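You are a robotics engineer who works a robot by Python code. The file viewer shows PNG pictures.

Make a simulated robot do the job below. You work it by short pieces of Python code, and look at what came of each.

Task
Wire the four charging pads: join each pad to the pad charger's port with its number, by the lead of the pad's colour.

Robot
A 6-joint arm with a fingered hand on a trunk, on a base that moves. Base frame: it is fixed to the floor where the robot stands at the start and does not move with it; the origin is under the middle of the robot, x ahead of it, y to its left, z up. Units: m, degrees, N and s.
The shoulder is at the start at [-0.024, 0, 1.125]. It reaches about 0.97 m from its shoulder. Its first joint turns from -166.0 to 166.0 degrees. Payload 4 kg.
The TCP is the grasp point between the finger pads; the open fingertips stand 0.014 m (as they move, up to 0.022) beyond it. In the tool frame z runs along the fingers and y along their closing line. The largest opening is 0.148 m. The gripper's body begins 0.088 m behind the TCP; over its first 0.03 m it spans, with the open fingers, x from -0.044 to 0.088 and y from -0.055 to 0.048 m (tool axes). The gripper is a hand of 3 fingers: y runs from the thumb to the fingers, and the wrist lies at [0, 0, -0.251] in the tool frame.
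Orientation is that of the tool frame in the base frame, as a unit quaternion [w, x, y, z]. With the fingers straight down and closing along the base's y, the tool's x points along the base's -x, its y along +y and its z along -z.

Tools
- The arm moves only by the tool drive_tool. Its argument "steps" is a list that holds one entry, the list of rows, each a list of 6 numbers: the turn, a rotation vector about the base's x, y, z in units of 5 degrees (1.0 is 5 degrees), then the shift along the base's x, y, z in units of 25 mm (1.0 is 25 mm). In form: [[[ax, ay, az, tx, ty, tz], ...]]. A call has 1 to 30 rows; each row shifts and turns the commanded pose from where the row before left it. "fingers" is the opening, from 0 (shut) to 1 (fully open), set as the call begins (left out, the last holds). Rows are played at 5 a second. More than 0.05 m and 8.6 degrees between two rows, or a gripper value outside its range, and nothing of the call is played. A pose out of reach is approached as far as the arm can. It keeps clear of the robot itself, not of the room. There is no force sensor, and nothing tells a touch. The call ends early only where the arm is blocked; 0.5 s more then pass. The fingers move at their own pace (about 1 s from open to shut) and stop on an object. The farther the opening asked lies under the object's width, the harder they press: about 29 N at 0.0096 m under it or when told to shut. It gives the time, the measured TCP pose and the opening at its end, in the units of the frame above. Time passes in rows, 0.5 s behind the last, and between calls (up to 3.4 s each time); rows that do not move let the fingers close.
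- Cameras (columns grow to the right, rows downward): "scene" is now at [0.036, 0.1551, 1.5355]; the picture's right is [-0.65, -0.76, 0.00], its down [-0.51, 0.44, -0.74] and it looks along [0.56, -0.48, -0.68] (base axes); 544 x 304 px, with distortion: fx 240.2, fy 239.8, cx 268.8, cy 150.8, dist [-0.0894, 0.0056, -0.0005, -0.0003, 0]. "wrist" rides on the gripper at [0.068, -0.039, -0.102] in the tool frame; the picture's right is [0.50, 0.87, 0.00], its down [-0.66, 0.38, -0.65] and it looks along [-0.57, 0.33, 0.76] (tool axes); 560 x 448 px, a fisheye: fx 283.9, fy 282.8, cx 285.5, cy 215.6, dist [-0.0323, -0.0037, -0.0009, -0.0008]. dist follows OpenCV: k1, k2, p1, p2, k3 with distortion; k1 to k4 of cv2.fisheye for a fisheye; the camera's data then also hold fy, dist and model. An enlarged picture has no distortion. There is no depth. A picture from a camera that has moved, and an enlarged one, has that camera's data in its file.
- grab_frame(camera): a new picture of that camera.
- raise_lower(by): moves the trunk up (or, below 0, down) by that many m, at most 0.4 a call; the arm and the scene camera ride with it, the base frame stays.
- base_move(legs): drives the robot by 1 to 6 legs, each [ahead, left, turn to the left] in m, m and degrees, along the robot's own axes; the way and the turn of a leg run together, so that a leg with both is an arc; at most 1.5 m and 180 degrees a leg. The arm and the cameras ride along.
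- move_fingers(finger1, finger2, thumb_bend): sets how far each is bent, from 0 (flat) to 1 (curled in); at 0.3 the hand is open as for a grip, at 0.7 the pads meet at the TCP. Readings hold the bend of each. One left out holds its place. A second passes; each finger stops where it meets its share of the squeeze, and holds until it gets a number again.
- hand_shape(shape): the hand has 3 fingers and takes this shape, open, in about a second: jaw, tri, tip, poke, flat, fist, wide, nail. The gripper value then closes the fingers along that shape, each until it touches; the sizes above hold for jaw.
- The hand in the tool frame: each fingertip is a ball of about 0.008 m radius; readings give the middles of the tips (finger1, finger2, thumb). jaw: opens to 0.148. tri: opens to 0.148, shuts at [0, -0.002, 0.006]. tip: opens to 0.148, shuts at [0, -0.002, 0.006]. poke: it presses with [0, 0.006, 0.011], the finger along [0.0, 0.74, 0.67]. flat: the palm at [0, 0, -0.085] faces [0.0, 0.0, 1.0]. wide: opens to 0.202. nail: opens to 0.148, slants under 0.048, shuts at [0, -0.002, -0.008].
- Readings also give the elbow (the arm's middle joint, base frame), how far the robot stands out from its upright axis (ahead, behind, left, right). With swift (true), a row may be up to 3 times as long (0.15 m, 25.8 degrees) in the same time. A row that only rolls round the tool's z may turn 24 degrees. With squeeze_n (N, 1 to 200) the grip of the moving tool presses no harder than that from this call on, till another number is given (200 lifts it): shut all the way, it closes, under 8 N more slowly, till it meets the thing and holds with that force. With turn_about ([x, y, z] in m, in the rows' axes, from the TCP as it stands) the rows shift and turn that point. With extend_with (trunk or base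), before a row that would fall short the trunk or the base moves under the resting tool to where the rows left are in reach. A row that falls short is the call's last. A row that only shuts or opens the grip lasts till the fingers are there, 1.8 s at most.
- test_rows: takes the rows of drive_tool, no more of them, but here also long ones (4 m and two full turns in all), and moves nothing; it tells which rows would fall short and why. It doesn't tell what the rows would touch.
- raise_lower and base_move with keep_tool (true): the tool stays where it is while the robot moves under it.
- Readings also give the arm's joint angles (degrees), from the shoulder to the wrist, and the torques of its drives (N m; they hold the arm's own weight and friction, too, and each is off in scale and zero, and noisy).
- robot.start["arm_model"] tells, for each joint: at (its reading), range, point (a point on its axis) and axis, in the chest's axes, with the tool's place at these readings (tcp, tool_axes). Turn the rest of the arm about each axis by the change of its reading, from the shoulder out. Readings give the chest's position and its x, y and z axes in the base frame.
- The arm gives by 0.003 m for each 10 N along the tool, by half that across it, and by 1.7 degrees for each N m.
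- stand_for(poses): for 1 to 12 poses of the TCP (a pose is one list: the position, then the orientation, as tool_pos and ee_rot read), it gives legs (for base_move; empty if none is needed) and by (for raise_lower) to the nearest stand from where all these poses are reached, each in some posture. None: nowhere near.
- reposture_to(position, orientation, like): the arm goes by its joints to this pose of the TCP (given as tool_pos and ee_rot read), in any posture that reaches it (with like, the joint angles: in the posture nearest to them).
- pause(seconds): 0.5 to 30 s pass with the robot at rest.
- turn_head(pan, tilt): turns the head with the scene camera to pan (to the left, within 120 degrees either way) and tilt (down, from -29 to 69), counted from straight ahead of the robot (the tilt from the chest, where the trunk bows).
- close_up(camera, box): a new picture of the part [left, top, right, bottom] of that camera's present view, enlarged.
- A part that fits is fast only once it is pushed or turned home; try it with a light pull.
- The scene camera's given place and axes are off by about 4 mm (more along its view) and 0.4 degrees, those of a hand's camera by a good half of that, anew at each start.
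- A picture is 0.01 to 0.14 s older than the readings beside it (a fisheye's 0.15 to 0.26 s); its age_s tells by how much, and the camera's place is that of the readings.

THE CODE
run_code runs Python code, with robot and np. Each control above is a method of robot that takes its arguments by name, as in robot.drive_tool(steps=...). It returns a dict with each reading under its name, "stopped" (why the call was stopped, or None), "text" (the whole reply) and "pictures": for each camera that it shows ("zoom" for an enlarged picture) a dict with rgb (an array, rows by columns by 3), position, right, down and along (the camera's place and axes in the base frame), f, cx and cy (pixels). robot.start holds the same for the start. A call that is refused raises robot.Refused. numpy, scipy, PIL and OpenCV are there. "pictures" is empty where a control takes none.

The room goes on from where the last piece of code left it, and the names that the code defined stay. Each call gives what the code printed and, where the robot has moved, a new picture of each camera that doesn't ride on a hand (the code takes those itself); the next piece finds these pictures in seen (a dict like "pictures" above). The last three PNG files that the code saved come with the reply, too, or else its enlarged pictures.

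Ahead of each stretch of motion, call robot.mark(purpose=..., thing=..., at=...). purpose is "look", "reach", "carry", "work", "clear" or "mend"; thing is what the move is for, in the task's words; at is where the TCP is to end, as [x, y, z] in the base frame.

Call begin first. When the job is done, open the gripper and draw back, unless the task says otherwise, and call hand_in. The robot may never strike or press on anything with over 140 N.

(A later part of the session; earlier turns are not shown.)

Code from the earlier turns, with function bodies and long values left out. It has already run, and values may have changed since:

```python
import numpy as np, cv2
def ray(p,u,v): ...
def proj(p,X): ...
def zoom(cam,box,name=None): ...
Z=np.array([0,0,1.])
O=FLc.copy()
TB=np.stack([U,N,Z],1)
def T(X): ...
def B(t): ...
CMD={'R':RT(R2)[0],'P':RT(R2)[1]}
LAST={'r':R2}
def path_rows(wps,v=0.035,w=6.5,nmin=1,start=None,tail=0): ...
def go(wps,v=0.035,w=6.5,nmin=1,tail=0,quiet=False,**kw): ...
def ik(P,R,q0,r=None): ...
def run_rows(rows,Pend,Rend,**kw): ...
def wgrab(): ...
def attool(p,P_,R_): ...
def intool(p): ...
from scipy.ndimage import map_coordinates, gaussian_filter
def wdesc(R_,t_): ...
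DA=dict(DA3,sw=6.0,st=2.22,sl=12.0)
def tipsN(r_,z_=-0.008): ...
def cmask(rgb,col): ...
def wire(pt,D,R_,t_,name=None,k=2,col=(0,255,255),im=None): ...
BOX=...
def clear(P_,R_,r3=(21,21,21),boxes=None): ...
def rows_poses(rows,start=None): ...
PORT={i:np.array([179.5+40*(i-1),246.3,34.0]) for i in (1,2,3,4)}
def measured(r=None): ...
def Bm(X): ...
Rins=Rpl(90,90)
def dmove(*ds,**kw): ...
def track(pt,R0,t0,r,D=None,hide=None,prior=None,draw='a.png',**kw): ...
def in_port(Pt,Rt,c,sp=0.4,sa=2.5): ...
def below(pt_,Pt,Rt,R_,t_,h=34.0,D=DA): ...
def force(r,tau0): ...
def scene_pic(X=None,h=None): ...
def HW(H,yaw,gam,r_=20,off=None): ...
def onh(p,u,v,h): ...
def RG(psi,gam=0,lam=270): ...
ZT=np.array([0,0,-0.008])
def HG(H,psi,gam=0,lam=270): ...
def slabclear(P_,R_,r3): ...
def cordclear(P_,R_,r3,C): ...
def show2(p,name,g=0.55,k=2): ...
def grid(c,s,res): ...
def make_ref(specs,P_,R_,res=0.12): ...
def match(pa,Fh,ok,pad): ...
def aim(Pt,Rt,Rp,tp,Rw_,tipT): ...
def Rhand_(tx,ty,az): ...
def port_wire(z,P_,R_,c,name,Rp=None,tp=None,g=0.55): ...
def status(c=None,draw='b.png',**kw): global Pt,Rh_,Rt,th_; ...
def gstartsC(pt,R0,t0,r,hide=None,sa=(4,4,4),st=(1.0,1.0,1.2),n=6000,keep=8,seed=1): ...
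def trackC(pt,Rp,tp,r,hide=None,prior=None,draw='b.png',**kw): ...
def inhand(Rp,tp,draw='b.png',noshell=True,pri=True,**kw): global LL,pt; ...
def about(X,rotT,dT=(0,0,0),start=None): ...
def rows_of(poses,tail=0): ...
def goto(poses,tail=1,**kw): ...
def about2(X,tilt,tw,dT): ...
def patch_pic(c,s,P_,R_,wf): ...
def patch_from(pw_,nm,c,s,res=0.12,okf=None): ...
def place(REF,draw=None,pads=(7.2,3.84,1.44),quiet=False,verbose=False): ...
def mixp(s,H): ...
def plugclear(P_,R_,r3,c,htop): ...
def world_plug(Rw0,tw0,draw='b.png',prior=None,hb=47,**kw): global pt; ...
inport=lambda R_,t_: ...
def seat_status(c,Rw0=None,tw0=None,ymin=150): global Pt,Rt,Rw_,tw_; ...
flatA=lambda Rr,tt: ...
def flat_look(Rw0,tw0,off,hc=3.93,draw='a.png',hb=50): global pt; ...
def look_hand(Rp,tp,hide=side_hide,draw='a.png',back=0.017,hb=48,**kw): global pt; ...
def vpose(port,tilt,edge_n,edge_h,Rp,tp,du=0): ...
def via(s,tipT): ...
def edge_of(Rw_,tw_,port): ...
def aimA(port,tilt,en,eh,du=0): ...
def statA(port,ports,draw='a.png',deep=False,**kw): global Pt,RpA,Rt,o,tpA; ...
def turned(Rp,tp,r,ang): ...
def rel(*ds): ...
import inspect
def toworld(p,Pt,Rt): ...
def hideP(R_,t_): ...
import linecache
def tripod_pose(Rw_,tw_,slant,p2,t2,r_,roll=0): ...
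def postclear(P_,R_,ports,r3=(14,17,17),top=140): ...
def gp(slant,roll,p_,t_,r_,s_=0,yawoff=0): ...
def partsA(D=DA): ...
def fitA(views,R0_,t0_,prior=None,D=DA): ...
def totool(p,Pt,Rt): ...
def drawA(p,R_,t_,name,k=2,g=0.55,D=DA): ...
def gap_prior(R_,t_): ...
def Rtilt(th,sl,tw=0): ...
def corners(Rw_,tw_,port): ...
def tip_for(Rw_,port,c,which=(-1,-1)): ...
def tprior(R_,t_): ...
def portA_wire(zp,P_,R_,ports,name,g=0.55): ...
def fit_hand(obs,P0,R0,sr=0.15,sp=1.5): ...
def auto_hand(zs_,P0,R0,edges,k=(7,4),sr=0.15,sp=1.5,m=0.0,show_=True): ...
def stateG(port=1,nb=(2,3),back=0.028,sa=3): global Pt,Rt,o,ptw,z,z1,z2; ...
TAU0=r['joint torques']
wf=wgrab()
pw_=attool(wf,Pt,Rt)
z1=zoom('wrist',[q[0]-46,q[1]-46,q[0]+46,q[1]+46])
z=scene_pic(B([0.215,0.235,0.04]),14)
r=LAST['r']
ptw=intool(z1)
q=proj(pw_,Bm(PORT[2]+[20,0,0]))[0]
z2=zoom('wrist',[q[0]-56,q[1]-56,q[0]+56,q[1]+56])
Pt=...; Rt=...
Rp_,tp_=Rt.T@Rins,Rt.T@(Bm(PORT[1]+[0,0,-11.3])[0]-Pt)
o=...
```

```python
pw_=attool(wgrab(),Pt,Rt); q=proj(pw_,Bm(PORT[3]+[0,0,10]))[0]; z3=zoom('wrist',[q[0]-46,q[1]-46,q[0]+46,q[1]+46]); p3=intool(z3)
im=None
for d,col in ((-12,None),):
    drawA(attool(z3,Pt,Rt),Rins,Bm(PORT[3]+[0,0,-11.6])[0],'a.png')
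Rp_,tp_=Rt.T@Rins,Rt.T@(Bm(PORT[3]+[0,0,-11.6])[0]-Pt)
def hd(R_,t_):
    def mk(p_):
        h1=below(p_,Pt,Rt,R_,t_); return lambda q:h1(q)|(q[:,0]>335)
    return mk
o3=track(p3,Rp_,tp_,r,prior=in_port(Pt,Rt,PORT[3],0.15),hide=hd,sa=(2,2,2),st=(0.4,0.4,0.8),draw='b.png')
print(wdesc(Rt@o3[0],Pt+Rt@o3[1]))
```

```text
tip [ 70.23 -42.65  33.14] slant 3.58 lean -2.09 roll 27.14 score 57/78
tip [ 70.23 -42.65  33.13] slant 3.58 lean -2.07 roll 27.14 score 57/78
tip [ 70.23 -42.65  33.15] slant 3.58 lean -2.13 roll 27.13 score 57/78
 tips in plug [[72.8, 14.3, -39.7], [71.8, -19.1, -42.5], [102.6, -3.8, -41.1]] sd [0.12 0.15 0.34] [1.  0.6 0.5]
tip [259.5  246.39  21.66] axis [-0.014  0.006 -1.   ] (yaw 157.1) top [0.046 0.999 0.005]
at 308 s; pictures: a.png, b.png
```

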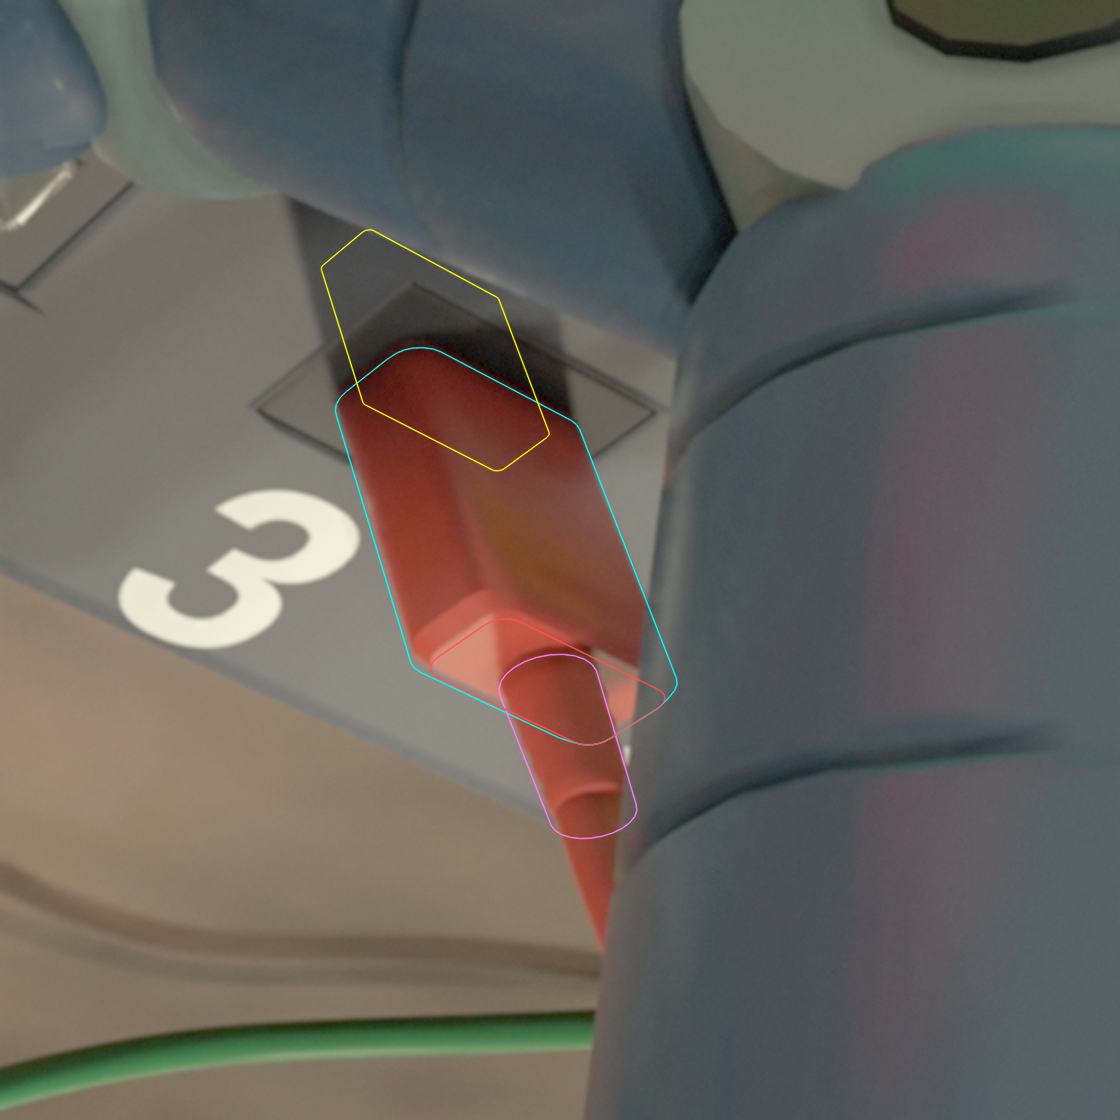

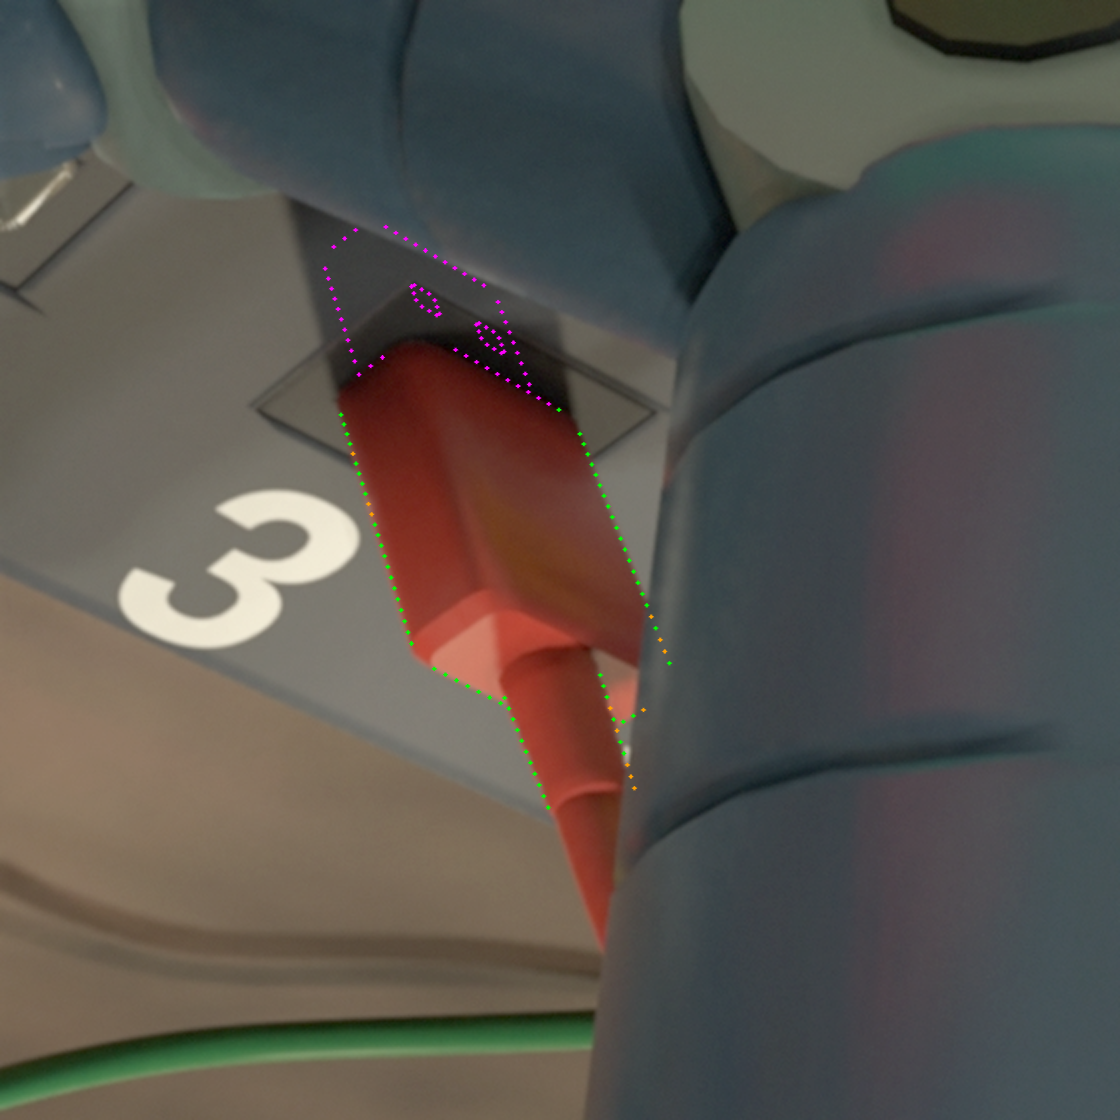

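```python
off=Pt-CMD['P']
Pp,Rp_=HW([179.5,246.3,66.5],90,2,12.2); dR=Rt@CMD['R'].T
print(postclear(Pp-Z*0.008,Rp_,[3],(12,12,12)))
robot.mark(purpose='work',thing='green lead, wide plug: press it home in port 1',at=[float(x) for x in Pp-Z*0.005])
r=go([(Pp-off,dR.T@Rp_)],v=0.004,w=8,tail=0,fingers=0.09,squeeze_n=200)
TAU0=r['joint torques']
r=dmove([0,0,-0.5],[0,0,-2.5],[0,0,-3.5],[0,-0.3,-3.5],[0,-0.4,-3.5],[0,-0.3,-3.0],tail=2,fingers=0.055)
print('force',(force(r,TAU0)@TB).round(1)); Pm,Rm=measured(); print((T(Pm)*1000+np.array(r['fingertips'])@Rm.T@TB*1000).round(1))
z=scene_pic(B([0.215,0.235,0.04]),14);wire(z,DA,Rins,Bm(PORT[1]+[0,0,-12])[0],'b.png',im=wire(z,DA,Rins,Bm(PORT[3]+[0,0,-12])[0]));
pw_=attool(wgrab(),Pm,Rm); q=proj(pw_,Bm(PORT[1]+[0,0,12]))[0]; z1=zoom('wrist',[q[0]-46,q[1]-46,q[0]+46,q[1]+46]); show2(z1,'a.png')
```

```text
{3: (35, 26)}
t 309.9 tcp(T) [179.8917 252.8135  58.3   ] err mm(T) [-0.0396  1.1418 -0.6223] rot err [-0.3748 -0.2506 -0.1527] stopped None
 bend [0.72, 0.71, 0.6] tips [[0.0133, 0.0074, -0.0082], [-0.0131, 0.008, -0.0075], [0.0, -0.0149, -0.0078]] 
 q [-5.3, 50.4, 0.0, 70.0, -0.8, 54.2, 65.8] tau [1.32, -24.17, 0.38, -6.27, -0.03, -0.14, -0.03]
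t 312.5 tcp(T) [178.6327 251.8012  50.1   ] err mm(T) [-1.2987  1.1295  7.6777] rot err [-0.2222 -0.312  -0.2785] stopped None
 bend [0.76, 0.75, 0.61] tips [[0.005, 0.0031, -0.0115], [-0.0074, 0.0064, -0.013], [0.0, -0.0097, -0.0118]] 
 q [-5.3, 51.3, 0.0, 69.9, -0.8, 53.4, 65.9] tau [2.17, -15.47, 0.09, -2.5, -0.36, -0.93, -0.08]
force [ 2.8 -0.3 16.2]
[[178.8 258.1  61.4]
 [187.8 249.   63.2]
 [170.2 247.4  62. ]]
at 312 s; pictures: scene, b.png, a.png
```

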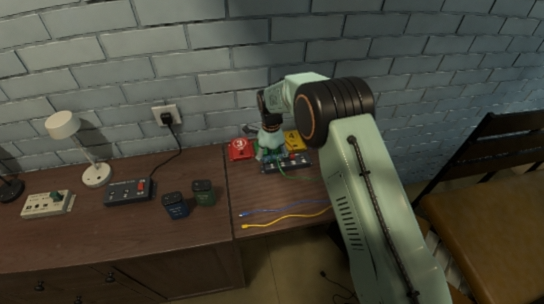

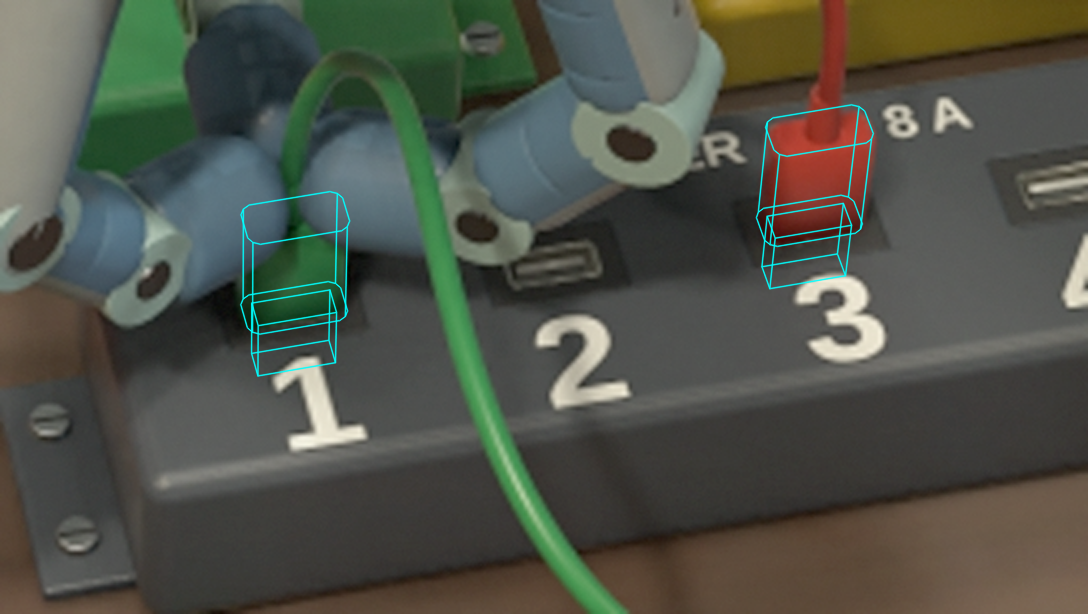

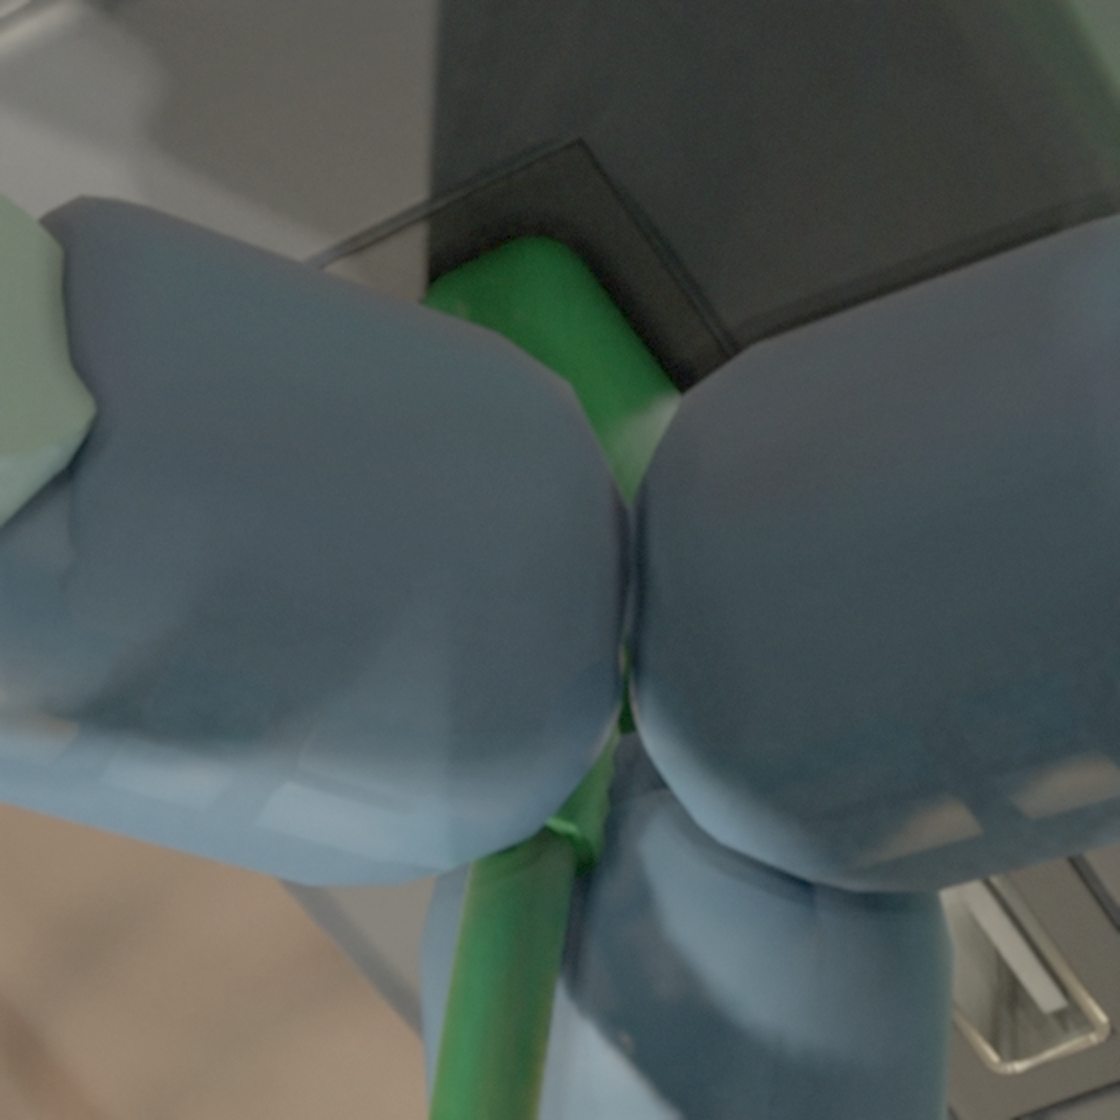

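```python
r=dmove([0,-0.2,-2.0],[0,-0.1,-1.5],tail=1)
print('force',(force(r,TAU0)@TB).round(1))
robot.mark(purpose='clear',thing='green lead, wide plug in port 1',at=[float(x) for x in CMD['P']+Z*0.035])
r=dmove([0,0.6,6],[0,0.6,7])
r=dmove([0,0,4],[0,1,6],[0,2,6],[0,1,4],tail=3,fingers=0.2)
def seatA(port,nb,P0=None,R0=None,edges=None):
    global Pt,Rt,z1,z2
    r=LAST['r']; Pt,Rt=measured(); wf=wgrab(); pw_=attool(wf,Pt,Rt)
    q=proj(pw_,Bm(PORT[port]+[0,0,10]))[0]; z1=zoom('wrist',[q[0]-46,q[1]-46,q[0]+46,q[1]+46]); zs_=[(z1,[port])]
    for i in nb:
        q=np.clip(proj(pw_,Bm(PORT[i]))[0],46,[513,401]); zs_.append((zoom('wrist',[q[0]-46,q[1]-46,q[0]+46,q[1]+46]),[i]))
    Pt,Rt=auto_hand(zs_,Pt,Rt,edges or (lambda i,X:(X[:,0]<-8)|(X[:,1]>6)|(i not in (port,3))),k=(20,10,4),m=-0.3,sp=1.2)
    portA_wire(z1,Pt,Rt,[port],'c.png'); p_=intool(z1)
    o=track(p_,Rt.T@Rins,Rt.T@(Bm(PORT[port]+[0,0,-11.8])[0]-Pt),r,prior=in_port(Pt,Rt,PORT[port],0.15,1.0),hide=lambda R_,t_:(lambda p_:below(p_,Pt,Rt,R_,t_+R_[:,2]*-0.001)),sa=(2,2,2),st=(0.4,0.4,0.8),draw='a.png'); drawA(p_,o[0],o[1],'a.png')
    print(wdesc(Rt@o[0],Pt+Rt@o[1]))
seatA(1,[2,3])
show2(wgrab(),'b.png',0.6,2)
```

```text
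t 313.2 tcp(T) [178.816  251.5435  49.8   ] err mm(T) [-1.1153  1.1719 10.8777] rot err [ 0.1979 -0.1292 -0.2821] stopped None
 bend [0.76, 0.76, 0.92] tips [[0.005, 0.0031, -0.0115], [-0.0079, 0.0045, -0.0135], [-0.0004, -0.0088, -0.0126]] 
 q [-5.3, 51.2, 0.0, 70.3, -0.7, 52.8, 65.8] tau [2.19, -12.06, 0.76, -0.87, -0.38, -0.45, -0.14]
force [ 1.1 -1.  19.8]
t 314.1 tcp(T) [180.9516 253.4513  52.5   ] err mm(T) [1.0202 1.8796 0.5777] rot err [-0.1175 -0.2683 -0.3932] stopped None
 bend [0.76, 0.74, 0.62] tips [[0.006, 0.0027, -0.0098], [-0.0088, 0.0043, -0.0098], [-0.0007, -0.0089, -0.0102]] 
 q [-5.2, 50.8, 0.0, 70.3, -0.8, 53.4, 65.8] tau [0.92, -24.53, 0.39, -5.92, -0.09, -0.3, -0.07]
t 315.6 tcp(T) [181.3707 257.553   72.2   ] err mm(T) [1.4393 1.9813 0.2777] rot err [-0.1175 -0.2683 -0.3932] stopped None
 bend [0.67, 0.67, 0.55] tips [[0.0199, 0.011, -0.0077], [-0.0203, 0.0118, -0.0086], [-0.0002, -0.0231, -0.0074]] 
 q [-5.1, 49.7, 0.0, 69.0, -0.8, 55.9, 65.7] tau [1.2, -24.0, 0.14, -6.17, -0.03, -0.22, -0.11]
true-cmd [0.61 1.19 0.42] rot [ 0.26 -0.22  0.2 ] sd [0.1  0.19 0.42] n [34, 64, 27] rms 1.18
tip [-1.31  8.75 51.49] slant 2.18 lean -1.26 roll -0.07 score 37/60
tip [-1.3   8.75 51.49] slant 2.18 lean -1.25 roll -0.09 score 37/60
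tip [-1.3   8.75 51.51] slant 2.20 lean -1.28 roll -0.13 score 37/60
 tips in plug [[0.4, 33.7, -58.0], [-20.4, -0.6, -60.6], [19.9, -0.8, -58.5]] sd [0.16 0.11 0.51] [0.4 0.7 0.6]
tip [179.54 246.4   21.14] axis [-0.015  0.007 -1.   ] (yaw 156.7) top [0.004 1.    0.007]
at 316 s; pictures: scene, c.png, a.png, b.png
```

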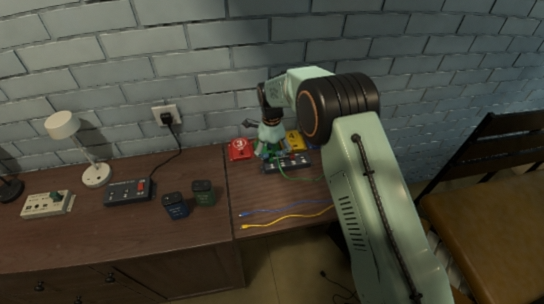

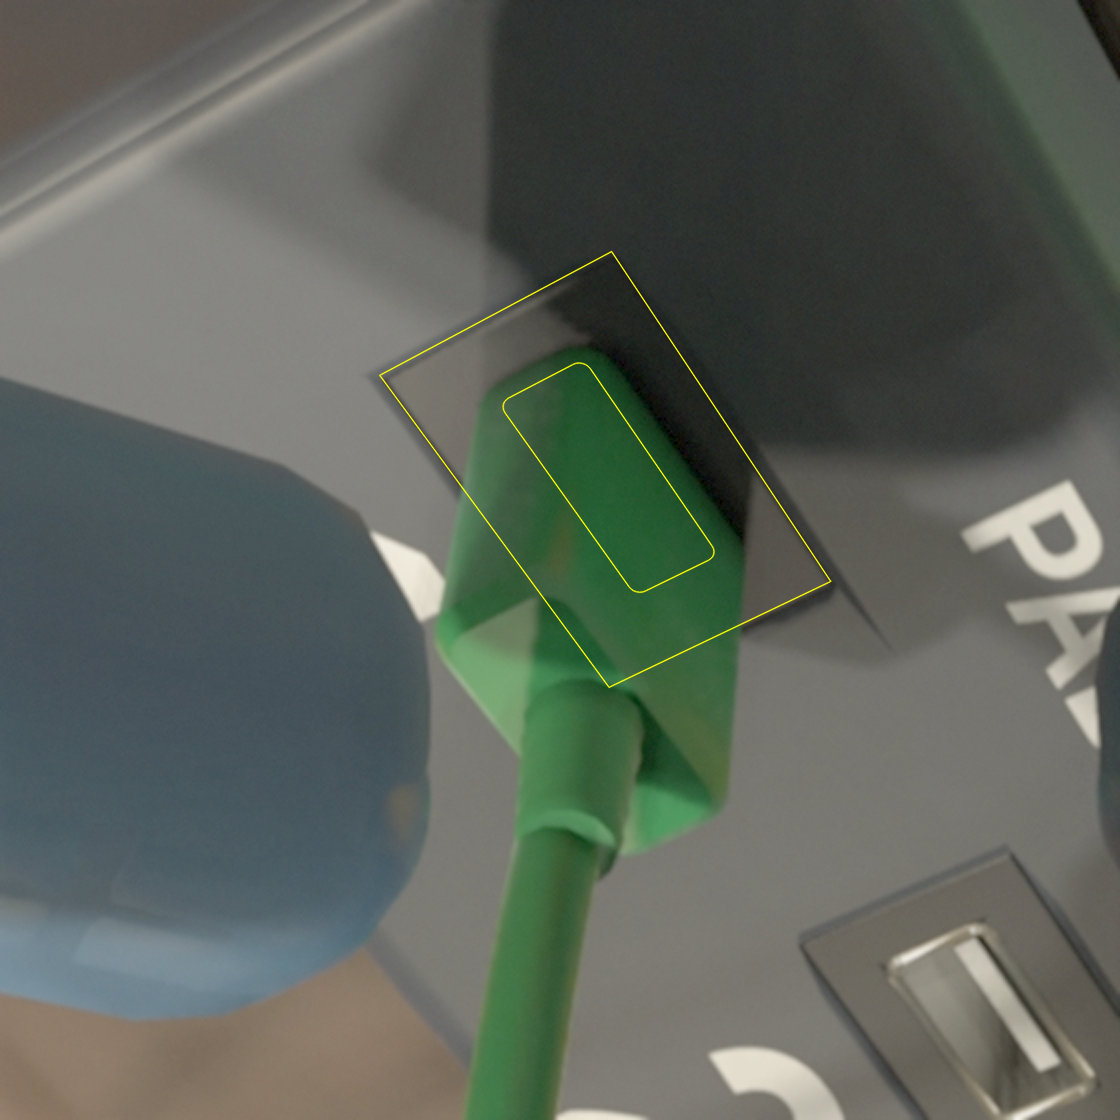

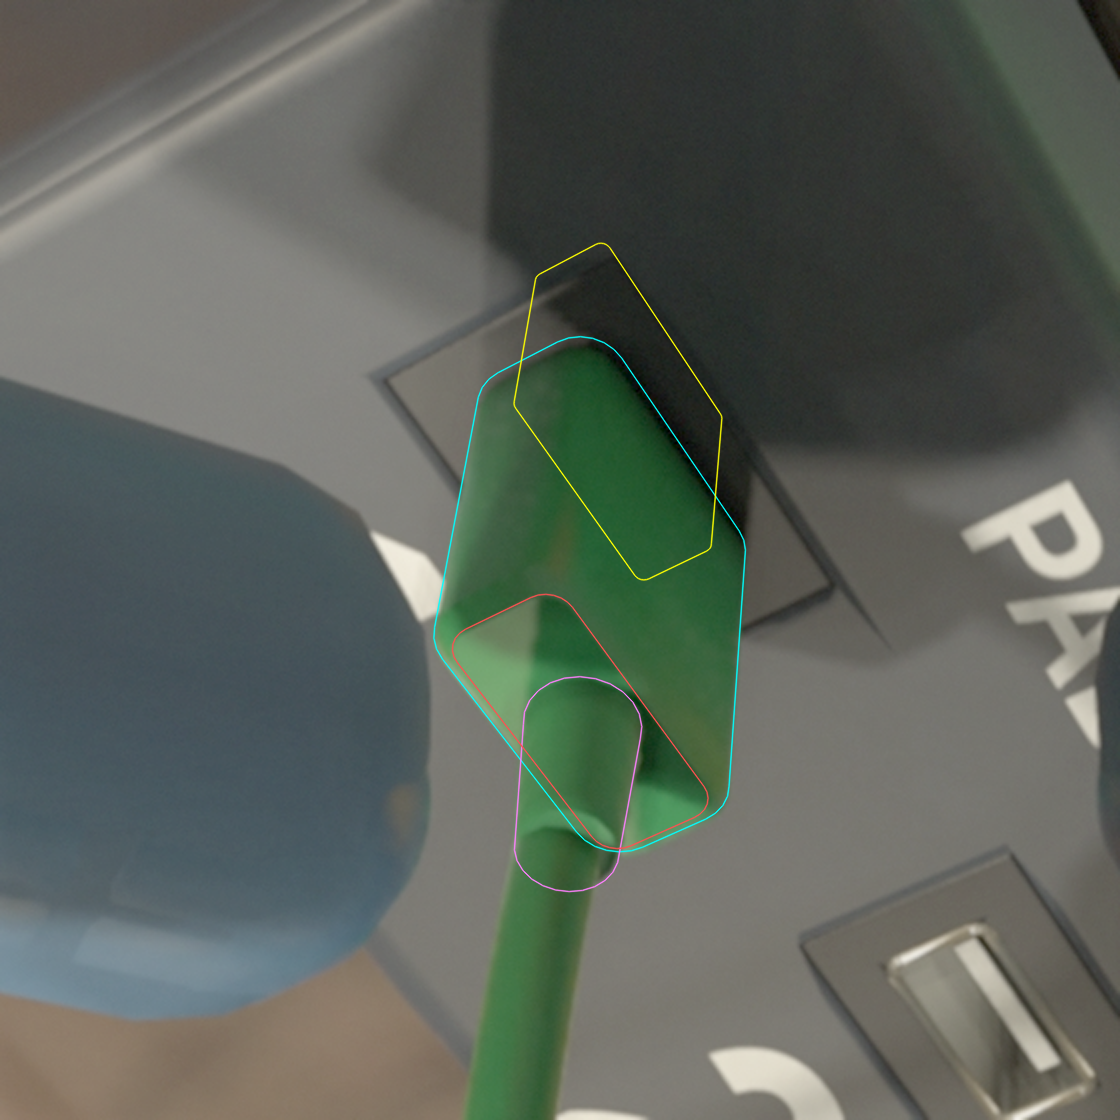

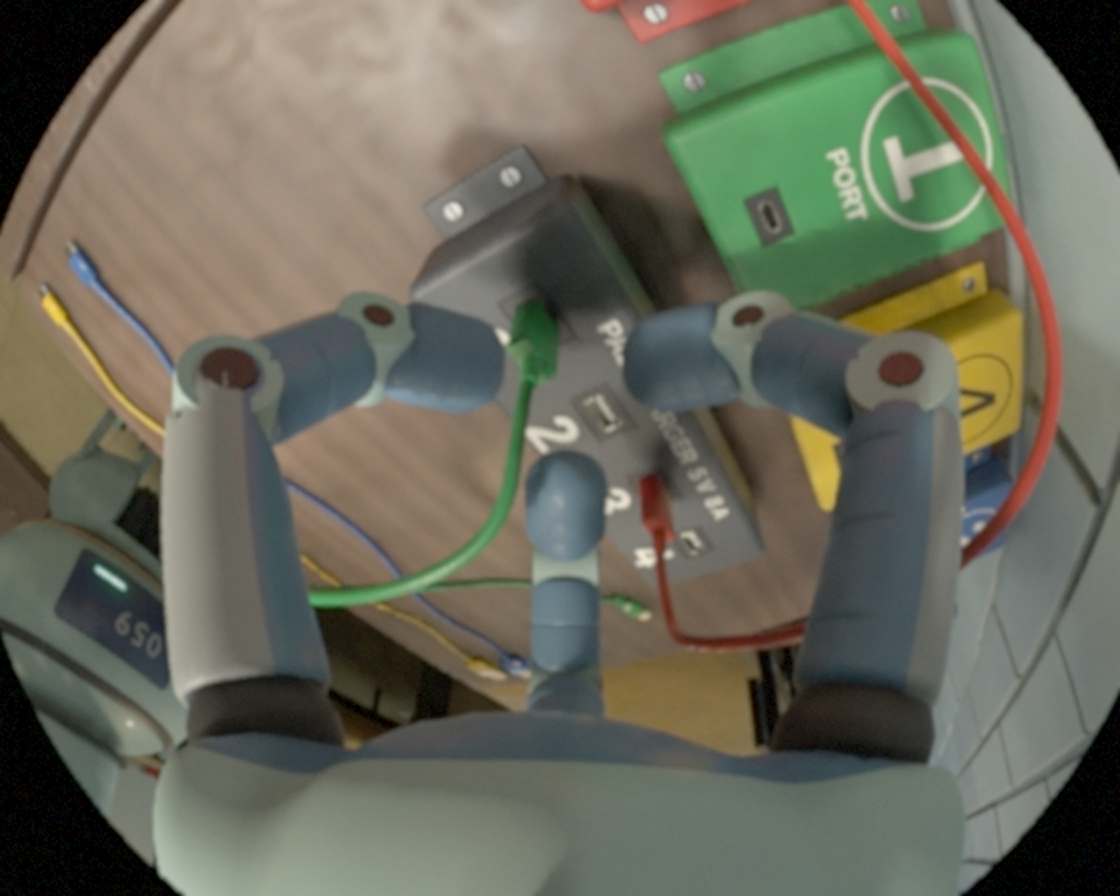

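```python
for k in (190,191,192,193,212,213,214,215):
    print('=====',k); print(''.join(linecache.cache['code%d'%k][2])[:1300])
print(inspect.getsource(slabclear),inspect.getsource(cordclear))
pw_=attool(wgrab(),Pt,Rt); q=proj(pw_,Bm([385,175,3]))[0]; print(q)
zc_=zoom('wrist',[270,265,350,345]); show2(zc_,'a.png')
z=scene_pic(B([0.26,0.13,0.0]),70); show2(z,'b.png',0.6,2)
```

```text
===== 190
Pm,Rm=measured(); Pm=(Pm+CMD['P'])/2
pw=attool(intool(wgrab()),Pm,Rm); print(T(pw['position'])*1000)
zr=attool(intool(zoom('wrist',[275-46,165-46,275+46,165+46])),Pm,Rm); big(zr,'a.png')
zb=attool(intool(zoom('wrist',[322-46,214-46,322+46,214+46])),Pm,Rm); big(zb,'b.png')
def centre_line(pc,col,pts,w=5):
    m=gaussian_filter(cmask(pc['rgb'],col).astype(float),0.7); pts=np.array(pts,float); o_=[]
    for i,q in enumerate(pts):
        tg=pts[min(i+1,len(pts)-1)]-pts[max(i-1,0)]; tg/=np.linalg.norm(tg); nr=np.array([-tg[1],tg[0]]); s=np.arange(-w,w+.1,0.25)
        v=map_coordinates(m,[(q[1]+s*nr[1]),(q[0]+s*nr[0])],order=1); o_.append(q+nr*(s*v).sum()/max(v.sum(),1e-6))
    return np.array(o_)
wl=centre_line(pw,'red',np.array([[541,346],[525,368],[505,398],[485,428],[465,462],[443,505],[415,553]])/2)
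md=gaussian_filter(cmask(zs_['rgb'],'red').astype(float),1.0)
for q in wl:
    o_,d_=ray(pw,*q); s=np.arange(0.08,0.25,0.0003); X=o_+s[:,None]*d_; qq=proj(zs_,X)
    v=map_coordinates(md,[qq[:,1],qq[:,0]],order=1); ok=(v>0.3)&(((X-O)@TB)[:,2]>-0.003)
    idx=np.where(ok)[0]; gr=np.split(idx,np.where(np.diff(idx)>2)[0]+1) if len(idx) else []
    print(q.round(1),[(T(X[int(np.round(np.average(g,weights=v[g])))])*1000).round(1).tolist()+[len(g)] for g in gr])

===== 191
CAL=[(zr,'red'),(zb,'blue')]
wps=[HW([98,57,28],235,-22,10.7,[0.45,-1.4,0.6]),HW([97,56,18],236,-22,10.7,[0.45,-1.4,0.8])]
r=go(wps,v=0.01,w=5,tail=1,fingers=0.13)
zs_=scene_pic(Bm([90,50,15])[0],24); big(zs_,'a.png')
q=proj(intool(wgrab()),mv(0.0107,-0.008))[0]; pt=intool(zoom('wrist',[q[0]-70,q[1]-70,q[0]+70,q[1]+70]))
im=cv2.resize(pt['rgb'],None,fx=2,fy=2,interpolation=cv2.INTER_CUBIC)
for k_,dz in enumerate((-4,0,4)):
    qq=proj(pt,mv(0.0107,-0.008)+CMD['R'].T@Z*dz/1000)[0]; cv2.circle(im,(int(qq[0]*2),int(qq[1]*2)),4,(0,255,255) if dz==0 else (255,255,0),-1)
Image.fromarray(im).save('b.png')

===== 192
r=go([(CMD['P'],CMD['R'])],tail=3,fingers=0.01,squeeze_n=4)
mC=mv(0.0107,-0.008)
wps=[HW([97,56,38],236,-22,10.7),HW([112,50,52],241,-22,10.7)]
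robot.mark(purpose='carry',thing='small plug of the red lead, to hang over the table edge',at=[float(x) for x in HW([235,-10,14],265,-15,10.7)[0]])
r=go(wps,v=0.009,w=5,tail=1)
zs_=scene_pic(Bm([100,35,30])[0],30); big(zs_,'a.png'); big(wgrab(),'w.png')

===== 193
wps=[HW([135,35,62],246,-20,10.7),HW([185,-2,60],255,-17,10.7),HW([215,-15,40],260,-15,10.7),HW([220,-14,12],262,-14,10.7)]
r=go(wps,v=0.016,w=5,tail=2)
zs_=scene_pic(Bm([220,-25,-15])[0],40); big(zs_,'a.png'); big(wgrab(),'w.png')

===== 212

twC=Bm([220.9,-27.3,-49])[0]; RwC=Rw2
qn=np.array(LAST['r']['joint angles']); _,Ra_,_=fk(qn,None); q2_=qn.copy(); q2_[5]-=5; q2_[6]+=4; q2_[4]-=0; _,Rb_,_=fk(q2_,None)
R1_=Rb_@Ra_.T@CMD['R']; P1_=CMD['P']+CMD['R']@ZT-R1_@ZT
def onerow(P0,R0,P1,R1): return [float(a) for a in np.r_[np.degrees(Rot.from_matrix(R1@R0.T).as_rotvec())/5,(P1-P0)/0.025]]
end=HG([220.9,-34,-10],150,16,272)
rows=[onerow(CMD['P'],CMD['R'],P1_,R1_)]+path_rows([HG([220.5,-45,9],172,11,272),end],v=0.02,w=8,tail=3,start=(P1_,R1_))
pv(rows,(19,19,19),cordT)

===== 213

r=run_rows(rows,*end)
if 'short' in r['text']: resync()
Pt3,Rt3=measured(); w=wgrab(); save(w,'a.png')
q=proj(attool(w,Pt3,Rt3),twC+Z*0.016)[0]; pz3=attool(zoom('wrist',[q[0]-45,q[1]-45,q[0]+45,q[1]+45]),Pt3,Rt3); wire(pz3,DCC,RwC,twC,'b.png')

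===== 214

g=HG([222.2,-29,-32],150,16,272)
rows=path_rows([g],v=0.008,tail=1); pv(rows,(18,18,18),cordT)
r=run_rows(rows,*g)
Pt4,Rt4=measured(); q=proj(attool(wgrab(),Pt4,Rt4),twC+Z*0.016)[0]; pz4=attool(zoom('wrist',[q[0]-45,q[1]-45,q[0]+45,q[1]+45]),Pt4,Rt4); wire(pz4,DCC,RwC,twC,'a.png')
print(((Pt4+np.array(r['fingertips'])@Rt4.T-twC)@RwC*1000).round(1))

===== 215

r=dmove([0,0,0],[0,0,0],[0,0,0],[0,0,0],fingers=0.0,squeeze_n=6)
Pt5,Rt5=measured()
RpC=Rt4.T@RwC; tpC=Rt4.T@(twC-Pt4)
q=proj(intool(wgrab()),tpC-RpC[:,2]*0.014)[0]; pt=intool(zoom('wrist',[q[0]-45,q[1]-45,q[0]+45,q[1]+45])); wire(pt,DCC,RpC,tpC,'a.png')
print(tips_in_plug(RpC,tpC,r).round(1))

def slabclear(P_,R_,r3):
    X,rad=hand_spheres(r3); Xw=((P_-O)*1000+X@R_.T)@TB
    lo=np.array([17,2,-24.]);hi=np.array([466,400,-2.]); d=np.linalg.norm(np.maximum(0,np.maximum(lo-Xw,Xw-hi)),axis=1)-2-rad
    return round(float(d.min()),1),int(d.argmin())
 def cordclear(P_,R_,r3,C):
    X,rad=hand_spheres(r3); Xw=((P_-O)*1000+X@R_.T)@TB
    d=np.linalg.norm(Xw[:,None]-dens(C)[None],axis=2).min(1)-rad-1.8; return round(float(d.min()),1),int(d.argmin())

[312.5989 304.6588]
at 316 s; pictures: a.png, b.png
```

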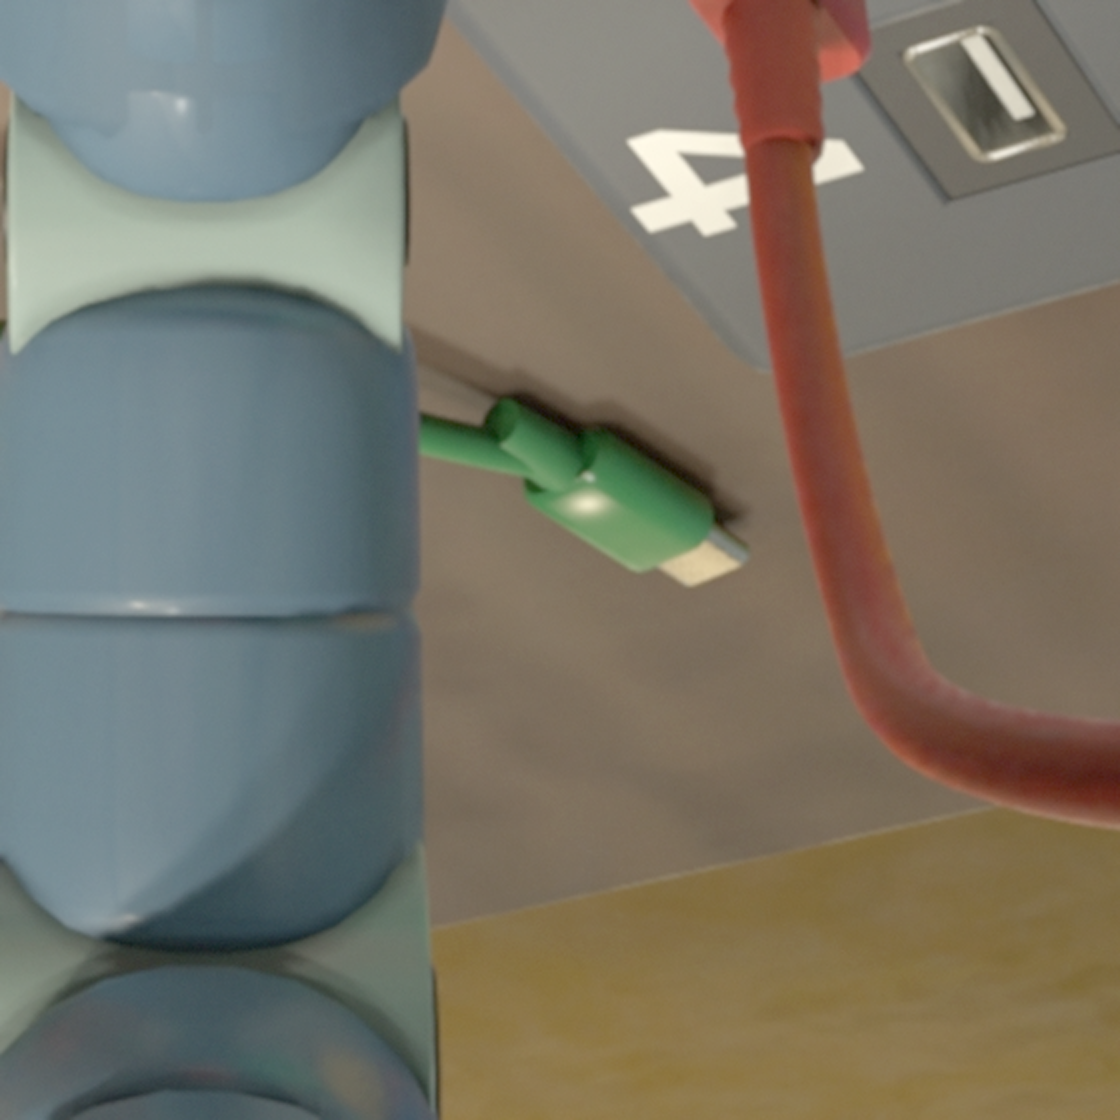

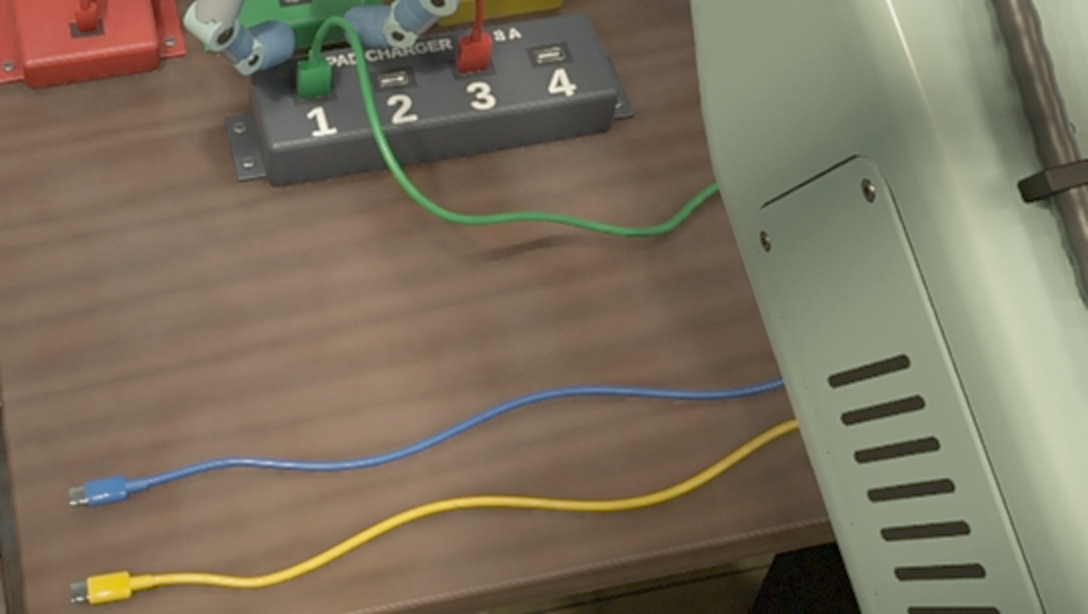

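```python
wf=wgrab(); pw_=attool(wf,Pt,Rt)
zs_=scene_pic(Bm([170,300,90])[0],48); show2(zs_,'a.png',0.6,2)
def tri_cord(pw_,zs_,col,pts,smax=0.35):
    md=gaussian_filter(cmask(zs_['rgb'],col).astype(float),1.0); out=[]
    for q in pts:
        o_,d_=ray(pw_,*q); s=np.arange(0.03,smax,0.0004); X=o_+s[:,None]*d_; qq=proj(zs_,X)
        v=map_coordinates(md,[qq[:,1],qq[:,0]],order=1); ok=(v>0.3)&(((X-O)@TB)[:,2]>-0.003)
        idx=np.where(ok)[0]; gr=np.split(idx,np.where(np.diff(idx)>2)[0]+1) if len(idx) else []
        print(np.round(q,0),[(T(X[int(np.round(np.average(g,weights=v[g])))])*1000).round(0).tolist()+[len(g)] for g in gr])
tri_cord(pw_,zs_,'red',np.array([(862,8),(895,58),(930,105),(980,170),(1020,230),(1045,300),(1052,360),(1048,420),(1030,480),(975,550),(790,636),(730,642),(680,640),(665,590)])/2)
zcw=attool(zc_,Pt,Rt)
for q,h_ in (((560,475),3),((718,572),3),((425,432),3),((470,446),3)): print((T(onh(zcw,q[0]/2,q[1]/2,h_))*1000).round(1))
```

```text
[431.   4.] [[133.0, 360.0, 45.0, 39]]
[448.  29.] [[145.0, 358.0, 55.0, 39]]
[465.  52.] []
[490.  85.] []
[510. 115.] []
[522. 150.] []
[526. 180.] []
[524. 210.] []
[515. 240.] []
[488. 275.] []
[395. 318.] [[277.0, 280.0, 98.0, 193]]
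[365. 321.] [[275.0, 262.0, 95.0, 170], [312.0, 253.0, 77.0, 14]]
[340. 320.] [[215.0, 265.0, 121.0, 13], [276.0, 245.0, 89.0, 134]]
[332. 295.] [[220.0, 261.0, 104.0, 35], [261.0, 246.0, 78.0, 52]]
[378.5 177.1   3. ]
[401.6 182.8   3. ]
[365.9 169.3   3. ]
[370.  171.9   3. ]
at 316 s; pictures: a.png
```

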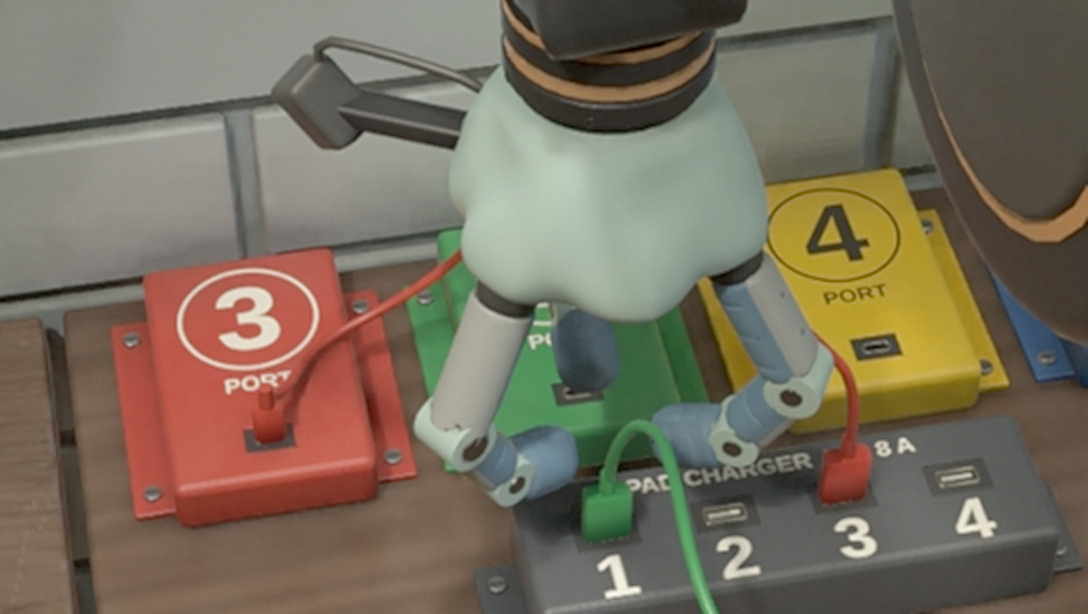

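```python
BOX['flangeR']=([326.5,222,0],[343,264,3.5],0)
wps=[HG([182,251,112],90,0),HG([205,200,128],75,0),HW([310,165,90],42,-10,18),HW([366,170,42],27,-18,18)]
rows=path_rows(wps,v=0.024,w=8,tail=3); q=np.array(LAST['r']['joint angles'])
for P_,R_ in rows_poses(rows)[:-3]:
    q,e=ik(P_,R_,q); print((T(P_+R_@ZT)*1000).round(1),clear(P_,R_,(20,20,20)),postclear(P_,R_,[1,3],(20,20,20),100),q)
print([(j['range']) for j in robot.start['arm_model']['joints']] if 'joints' in robot.start['arm_model'] else robot.start['arm_model'])
```

```text
[180.5 254.5  88.9] {'table': 79.9} {1: (27, 6), 3: (46, 29)} [-5.2 48.1  0.  70.7 -0.6 55.  65.3]
[183.1 248.5 105.9] {'table': 97.1} {1: (43, 6), 3: (59, 35)} [-5.1 45.   0.  73.8 -0.7 54.  66.4]
[189.7 233.8 117.4] {'table': 108.8} {1: (54, 12), 3: (71, 44)} [-4.6 41.5  0.  78.7 -0.8 52.1 69.9]
[199.  214.1 123.4] {'table': 114.8} {1: (62, 25), 3: (76, 49)} [-3.8 38.2  0.  84.3 -0.7 49.9 75. ]
[212.8 199.9 124.4] {'table': 115.6} {1: (71, 43), 3: (72, 36)} [-2.7 35.8  0.  88.9 -1.1 47.  80.2]
[232.5 192.8 119.1] {'table': 109.9} {1: (77, 53), 3: (64, 23)} [-1.2 34.7  0.  92.3 -2.4 43.4 85.8]
[253.5 187.3 112.2] {'table': 102.6} {1: (78, 58), 3: (61, 24)} [ 0.5 34.1  0.  95.2 -4.1 39.8 91.7]
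[274.4 181.9 105.4] {'table': 95.5} {1: (82, 66), 3: (63, 40)} [ 2.1 33.7  0.  97.7 -6.2 36.4 98.1]
[295.4 176.4  98.5] {'table': 88.4} {1: (91, 73), 3: (65, 49)} [  3.8  33.5   0.   99.9  -8.8  33.2 105. ]
[315.5 172.5  89.9] {'table': 79.5} {1: (98, 84), 3: (60, 49)} [  5.2  33.9   0.  101.5 -12.5  30.3 112.6]
[333.8 171.8  77.4] {'table': 66.6} {1: (101, 96), 3: (57, 44)} [  6.2  35.2   0.  102.  -17.9  27.9 121.6]
[351.3 172.7  63.1] {'table': 51.9} {1: (108, 109), 3: (52, 46)} [  6.9  37.1   0.  101.9 -24.8  26.1 131.9]
[366.6 173.5  50.5] {'table': 39.0} {1: (118, 123), 3: (51, 53)} [  7.5  39.    0.  101.6 -31.4  25.  141.4]
[373.6 173.9  44.8] {'table': 33.1} {1: (123, 129), 3: (53, 58)} [  7.8  39.9   0.  101.3 -34.4  24.7 145.9]
{'at': [15.44, 4.83, 0.0, 110.07, 2.39, 57.79, -106.58], 'range': [[-164.0, 164.0], [-84.0, 118.0], [0.0, 0.0], [2.0, 147.0], [-164.0, 164.0], [-115.0, 115.0], [-172.0, 172.0]], 'point': [[0.03, 0.0, -0.1675], [0.03, 0.0, 0.0], [0.0391, -0.0025, 0.1119], [0.0969, -0.0185, 0.3699], [0.209, -0.0494, 0.3578], [0.4145, -0.1062, 0.2589], [0.4238, -0.1062, 0.1895]], 'axis': [[0.0, 0.0, -1.0], [0.2662, 0.9639, 0.0], [0.0, 0.0, 0.0], [0.2662, 0.9639, 0.0], [0.8743, -0.2414, -0.421], [0.2828, 0.9584, 0.0378], [0.1324, 0.0, -0.9912]], 'slides': [False, False, False, False, False, False, False], 'tcp': [0.4477, -0.1062, 0.0104], 'tool_axes': [[-0.9912, -0.0001, -0.1324], [-0.0001, 1.0, 0.0], [0.1324, 0.0, -0.9912]]}
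at 316 s; pictures: none, as the robot has not moved
```

```python
def mK(r_): return np.array([0.866*r_/2,-0.5*r_/2,-8])/1000
def HK(H,d,gam,r_=10.7):
    """thumb and finger1 pinch at H; finger2 stands ahead in direction d; gam leans the wrist back"""
    R_=RG(d+120,gam,d+180); return Bm(H)[0]-R_@mK(r_),R_
wps=[HG([182,251,112],92,0),HG([207,198,128],105,0),HK([305,165,92],15,10),HK([360,167,40],28,16)]
rows=path_rows(wps,v=0.024,w=8,tail=3); q=np.array(LAST['r']['joint angles'])
for P_,R_ in rows_poses(rows)[:-3]:
    q,e=ik(P_,R_,q); print((T(P_+R_@ZT)*1000).round(1),clear(P_,R_,(20,20,20)),postclear(P_,R_,[1,3],(20,20,20),100),q)
print((T(wps[-1][0]+tipsN(0.018)@wps[-1][1].T)*1000).round(1) if False else ((wps[-1][0]+tipsN(0.018)@wps[-1][1].T-O)@TB*1000).round(1))
robot.mark(purpose='reach',thing='green lead, small plug, by its cord',at=[float(x) for x in HK([362,168,8],28,16)[0]])
r=run_rows(rows,*wps[-1],fingers=0.15)
w=wgrab(); show2(w,'a.png',0.6,2)
z=scene_pic(Bm([365,165,10])[0],24); show2(z,'b.png',0.6,2)
```

```text
[180.5 254.5  88.8] {'table': 79.7} {1: (27, 6), 3: (46, 28)} [-5.2 48.1  0.  70.7 -0.6 55.  64.8]
[183.1 248.7 105.5] {'table': 96.8} {1: (43, 6), 3: (58, 33)} [-5.1 45.1  0.  73.8 -0.8 54.  62.9]
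[189.8 234.5 116.9] {'table': 108.3} {1: (53, 10), 3: (68, 37)} [-4.6 41.7  0.  78.6 -0.8 52.2 58.8]
[199.  214.9 122.9] {'table': 114.3} {1: (60, 19), 3: (75, 46)} [-3.8 38.4  0.  84.1 -0.7 50.  53.2]
[211.9 199.6 124.7] {'table': 115.9} {1: (67, 27), 3: (78, 53)} [-2.9 36.1  0.  88.2 -1.4 48.1 47.6]
[230.2 190.9 120.1] {'table': 111.0} {1: (69, 36), 3: (70, 43)} [-1.7 35.4  0.  90.7 -3.5 46.3 42.2]
[250.5 184.7 113.2] {'table': 103.7} {1: (71, 48), 3: (62, 31)} [-0.5 35.1  0.  92.8 -6.2 44.2 37.1]
[270.8 178.5 106.3] {'table': 96.5} {1: (78, 57), 3: (55, 25)} [ 0.8 34.9  0.  94.9 -9.1 41.9 32.2]
[291.1 172.2  99.4] {'table': 89.3} {1: (89, 68), 3: (53, 30)} [  2.2  34.7   0.   97.1 -12.1  39.2  27.6]
[310.3 168.   90.1] {'table': 79.7} {1: (94, 80), 3: (51, 30)} [  3.5  35.    0.   99.  -15.5  36.1  23.9]
[327.4 167.3  76.6] {'table': 65.8} {1: (98, 92), 3: (51, 32)} [  4.8  36.1   0.  100.1 -19.1  32.6  21.8]
[343.7 168.3  61.2] {'table': 50.1} {1: (104, 105), 3: (47, 41)} [  6.   37.7   0.  100.9 -23.4  29.   20.9]
[358.  169.1  47.6] {'table': 36.4} {1: (112, 117), 3: (48, 50)} [  7.1  39.1   0.  101.5 -27.7  25.9  20.8]
[364.5 169.4  41.5] {'table': 30.1} {1: (117, 122), 3: (50, 54)} [  7.6  39.8   0.  101.7 -30.   24.4  21.1]
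[[349.6 179.1  39. ]
 [379.8 177.5  46.4]
 [364.2 151.6  39. ]]
t 319.1 tcp(T) [367.4905 171.4049  33.8   ] err mm(T) [1.0028 0.9553 0.0155] rot err [-0.1283 -0.0608 -0.1733] stopped None
 bend [0.7, 0.7, 0.57] tips [[0.0151, 0.0099, -0.0084], [-0.0162, 0.0105, -0.0076], [0.0004, -0.0184, -0.008]] 
 q [7.7, 39.9, 0.0, 101.5, -29.8, 24.8, 21.0] tau [1.63, -21.12, 0.37, -4.4, -0.26, -0.21, -0.03]
at 319 s; pictures: scene, a.png, b.png
```

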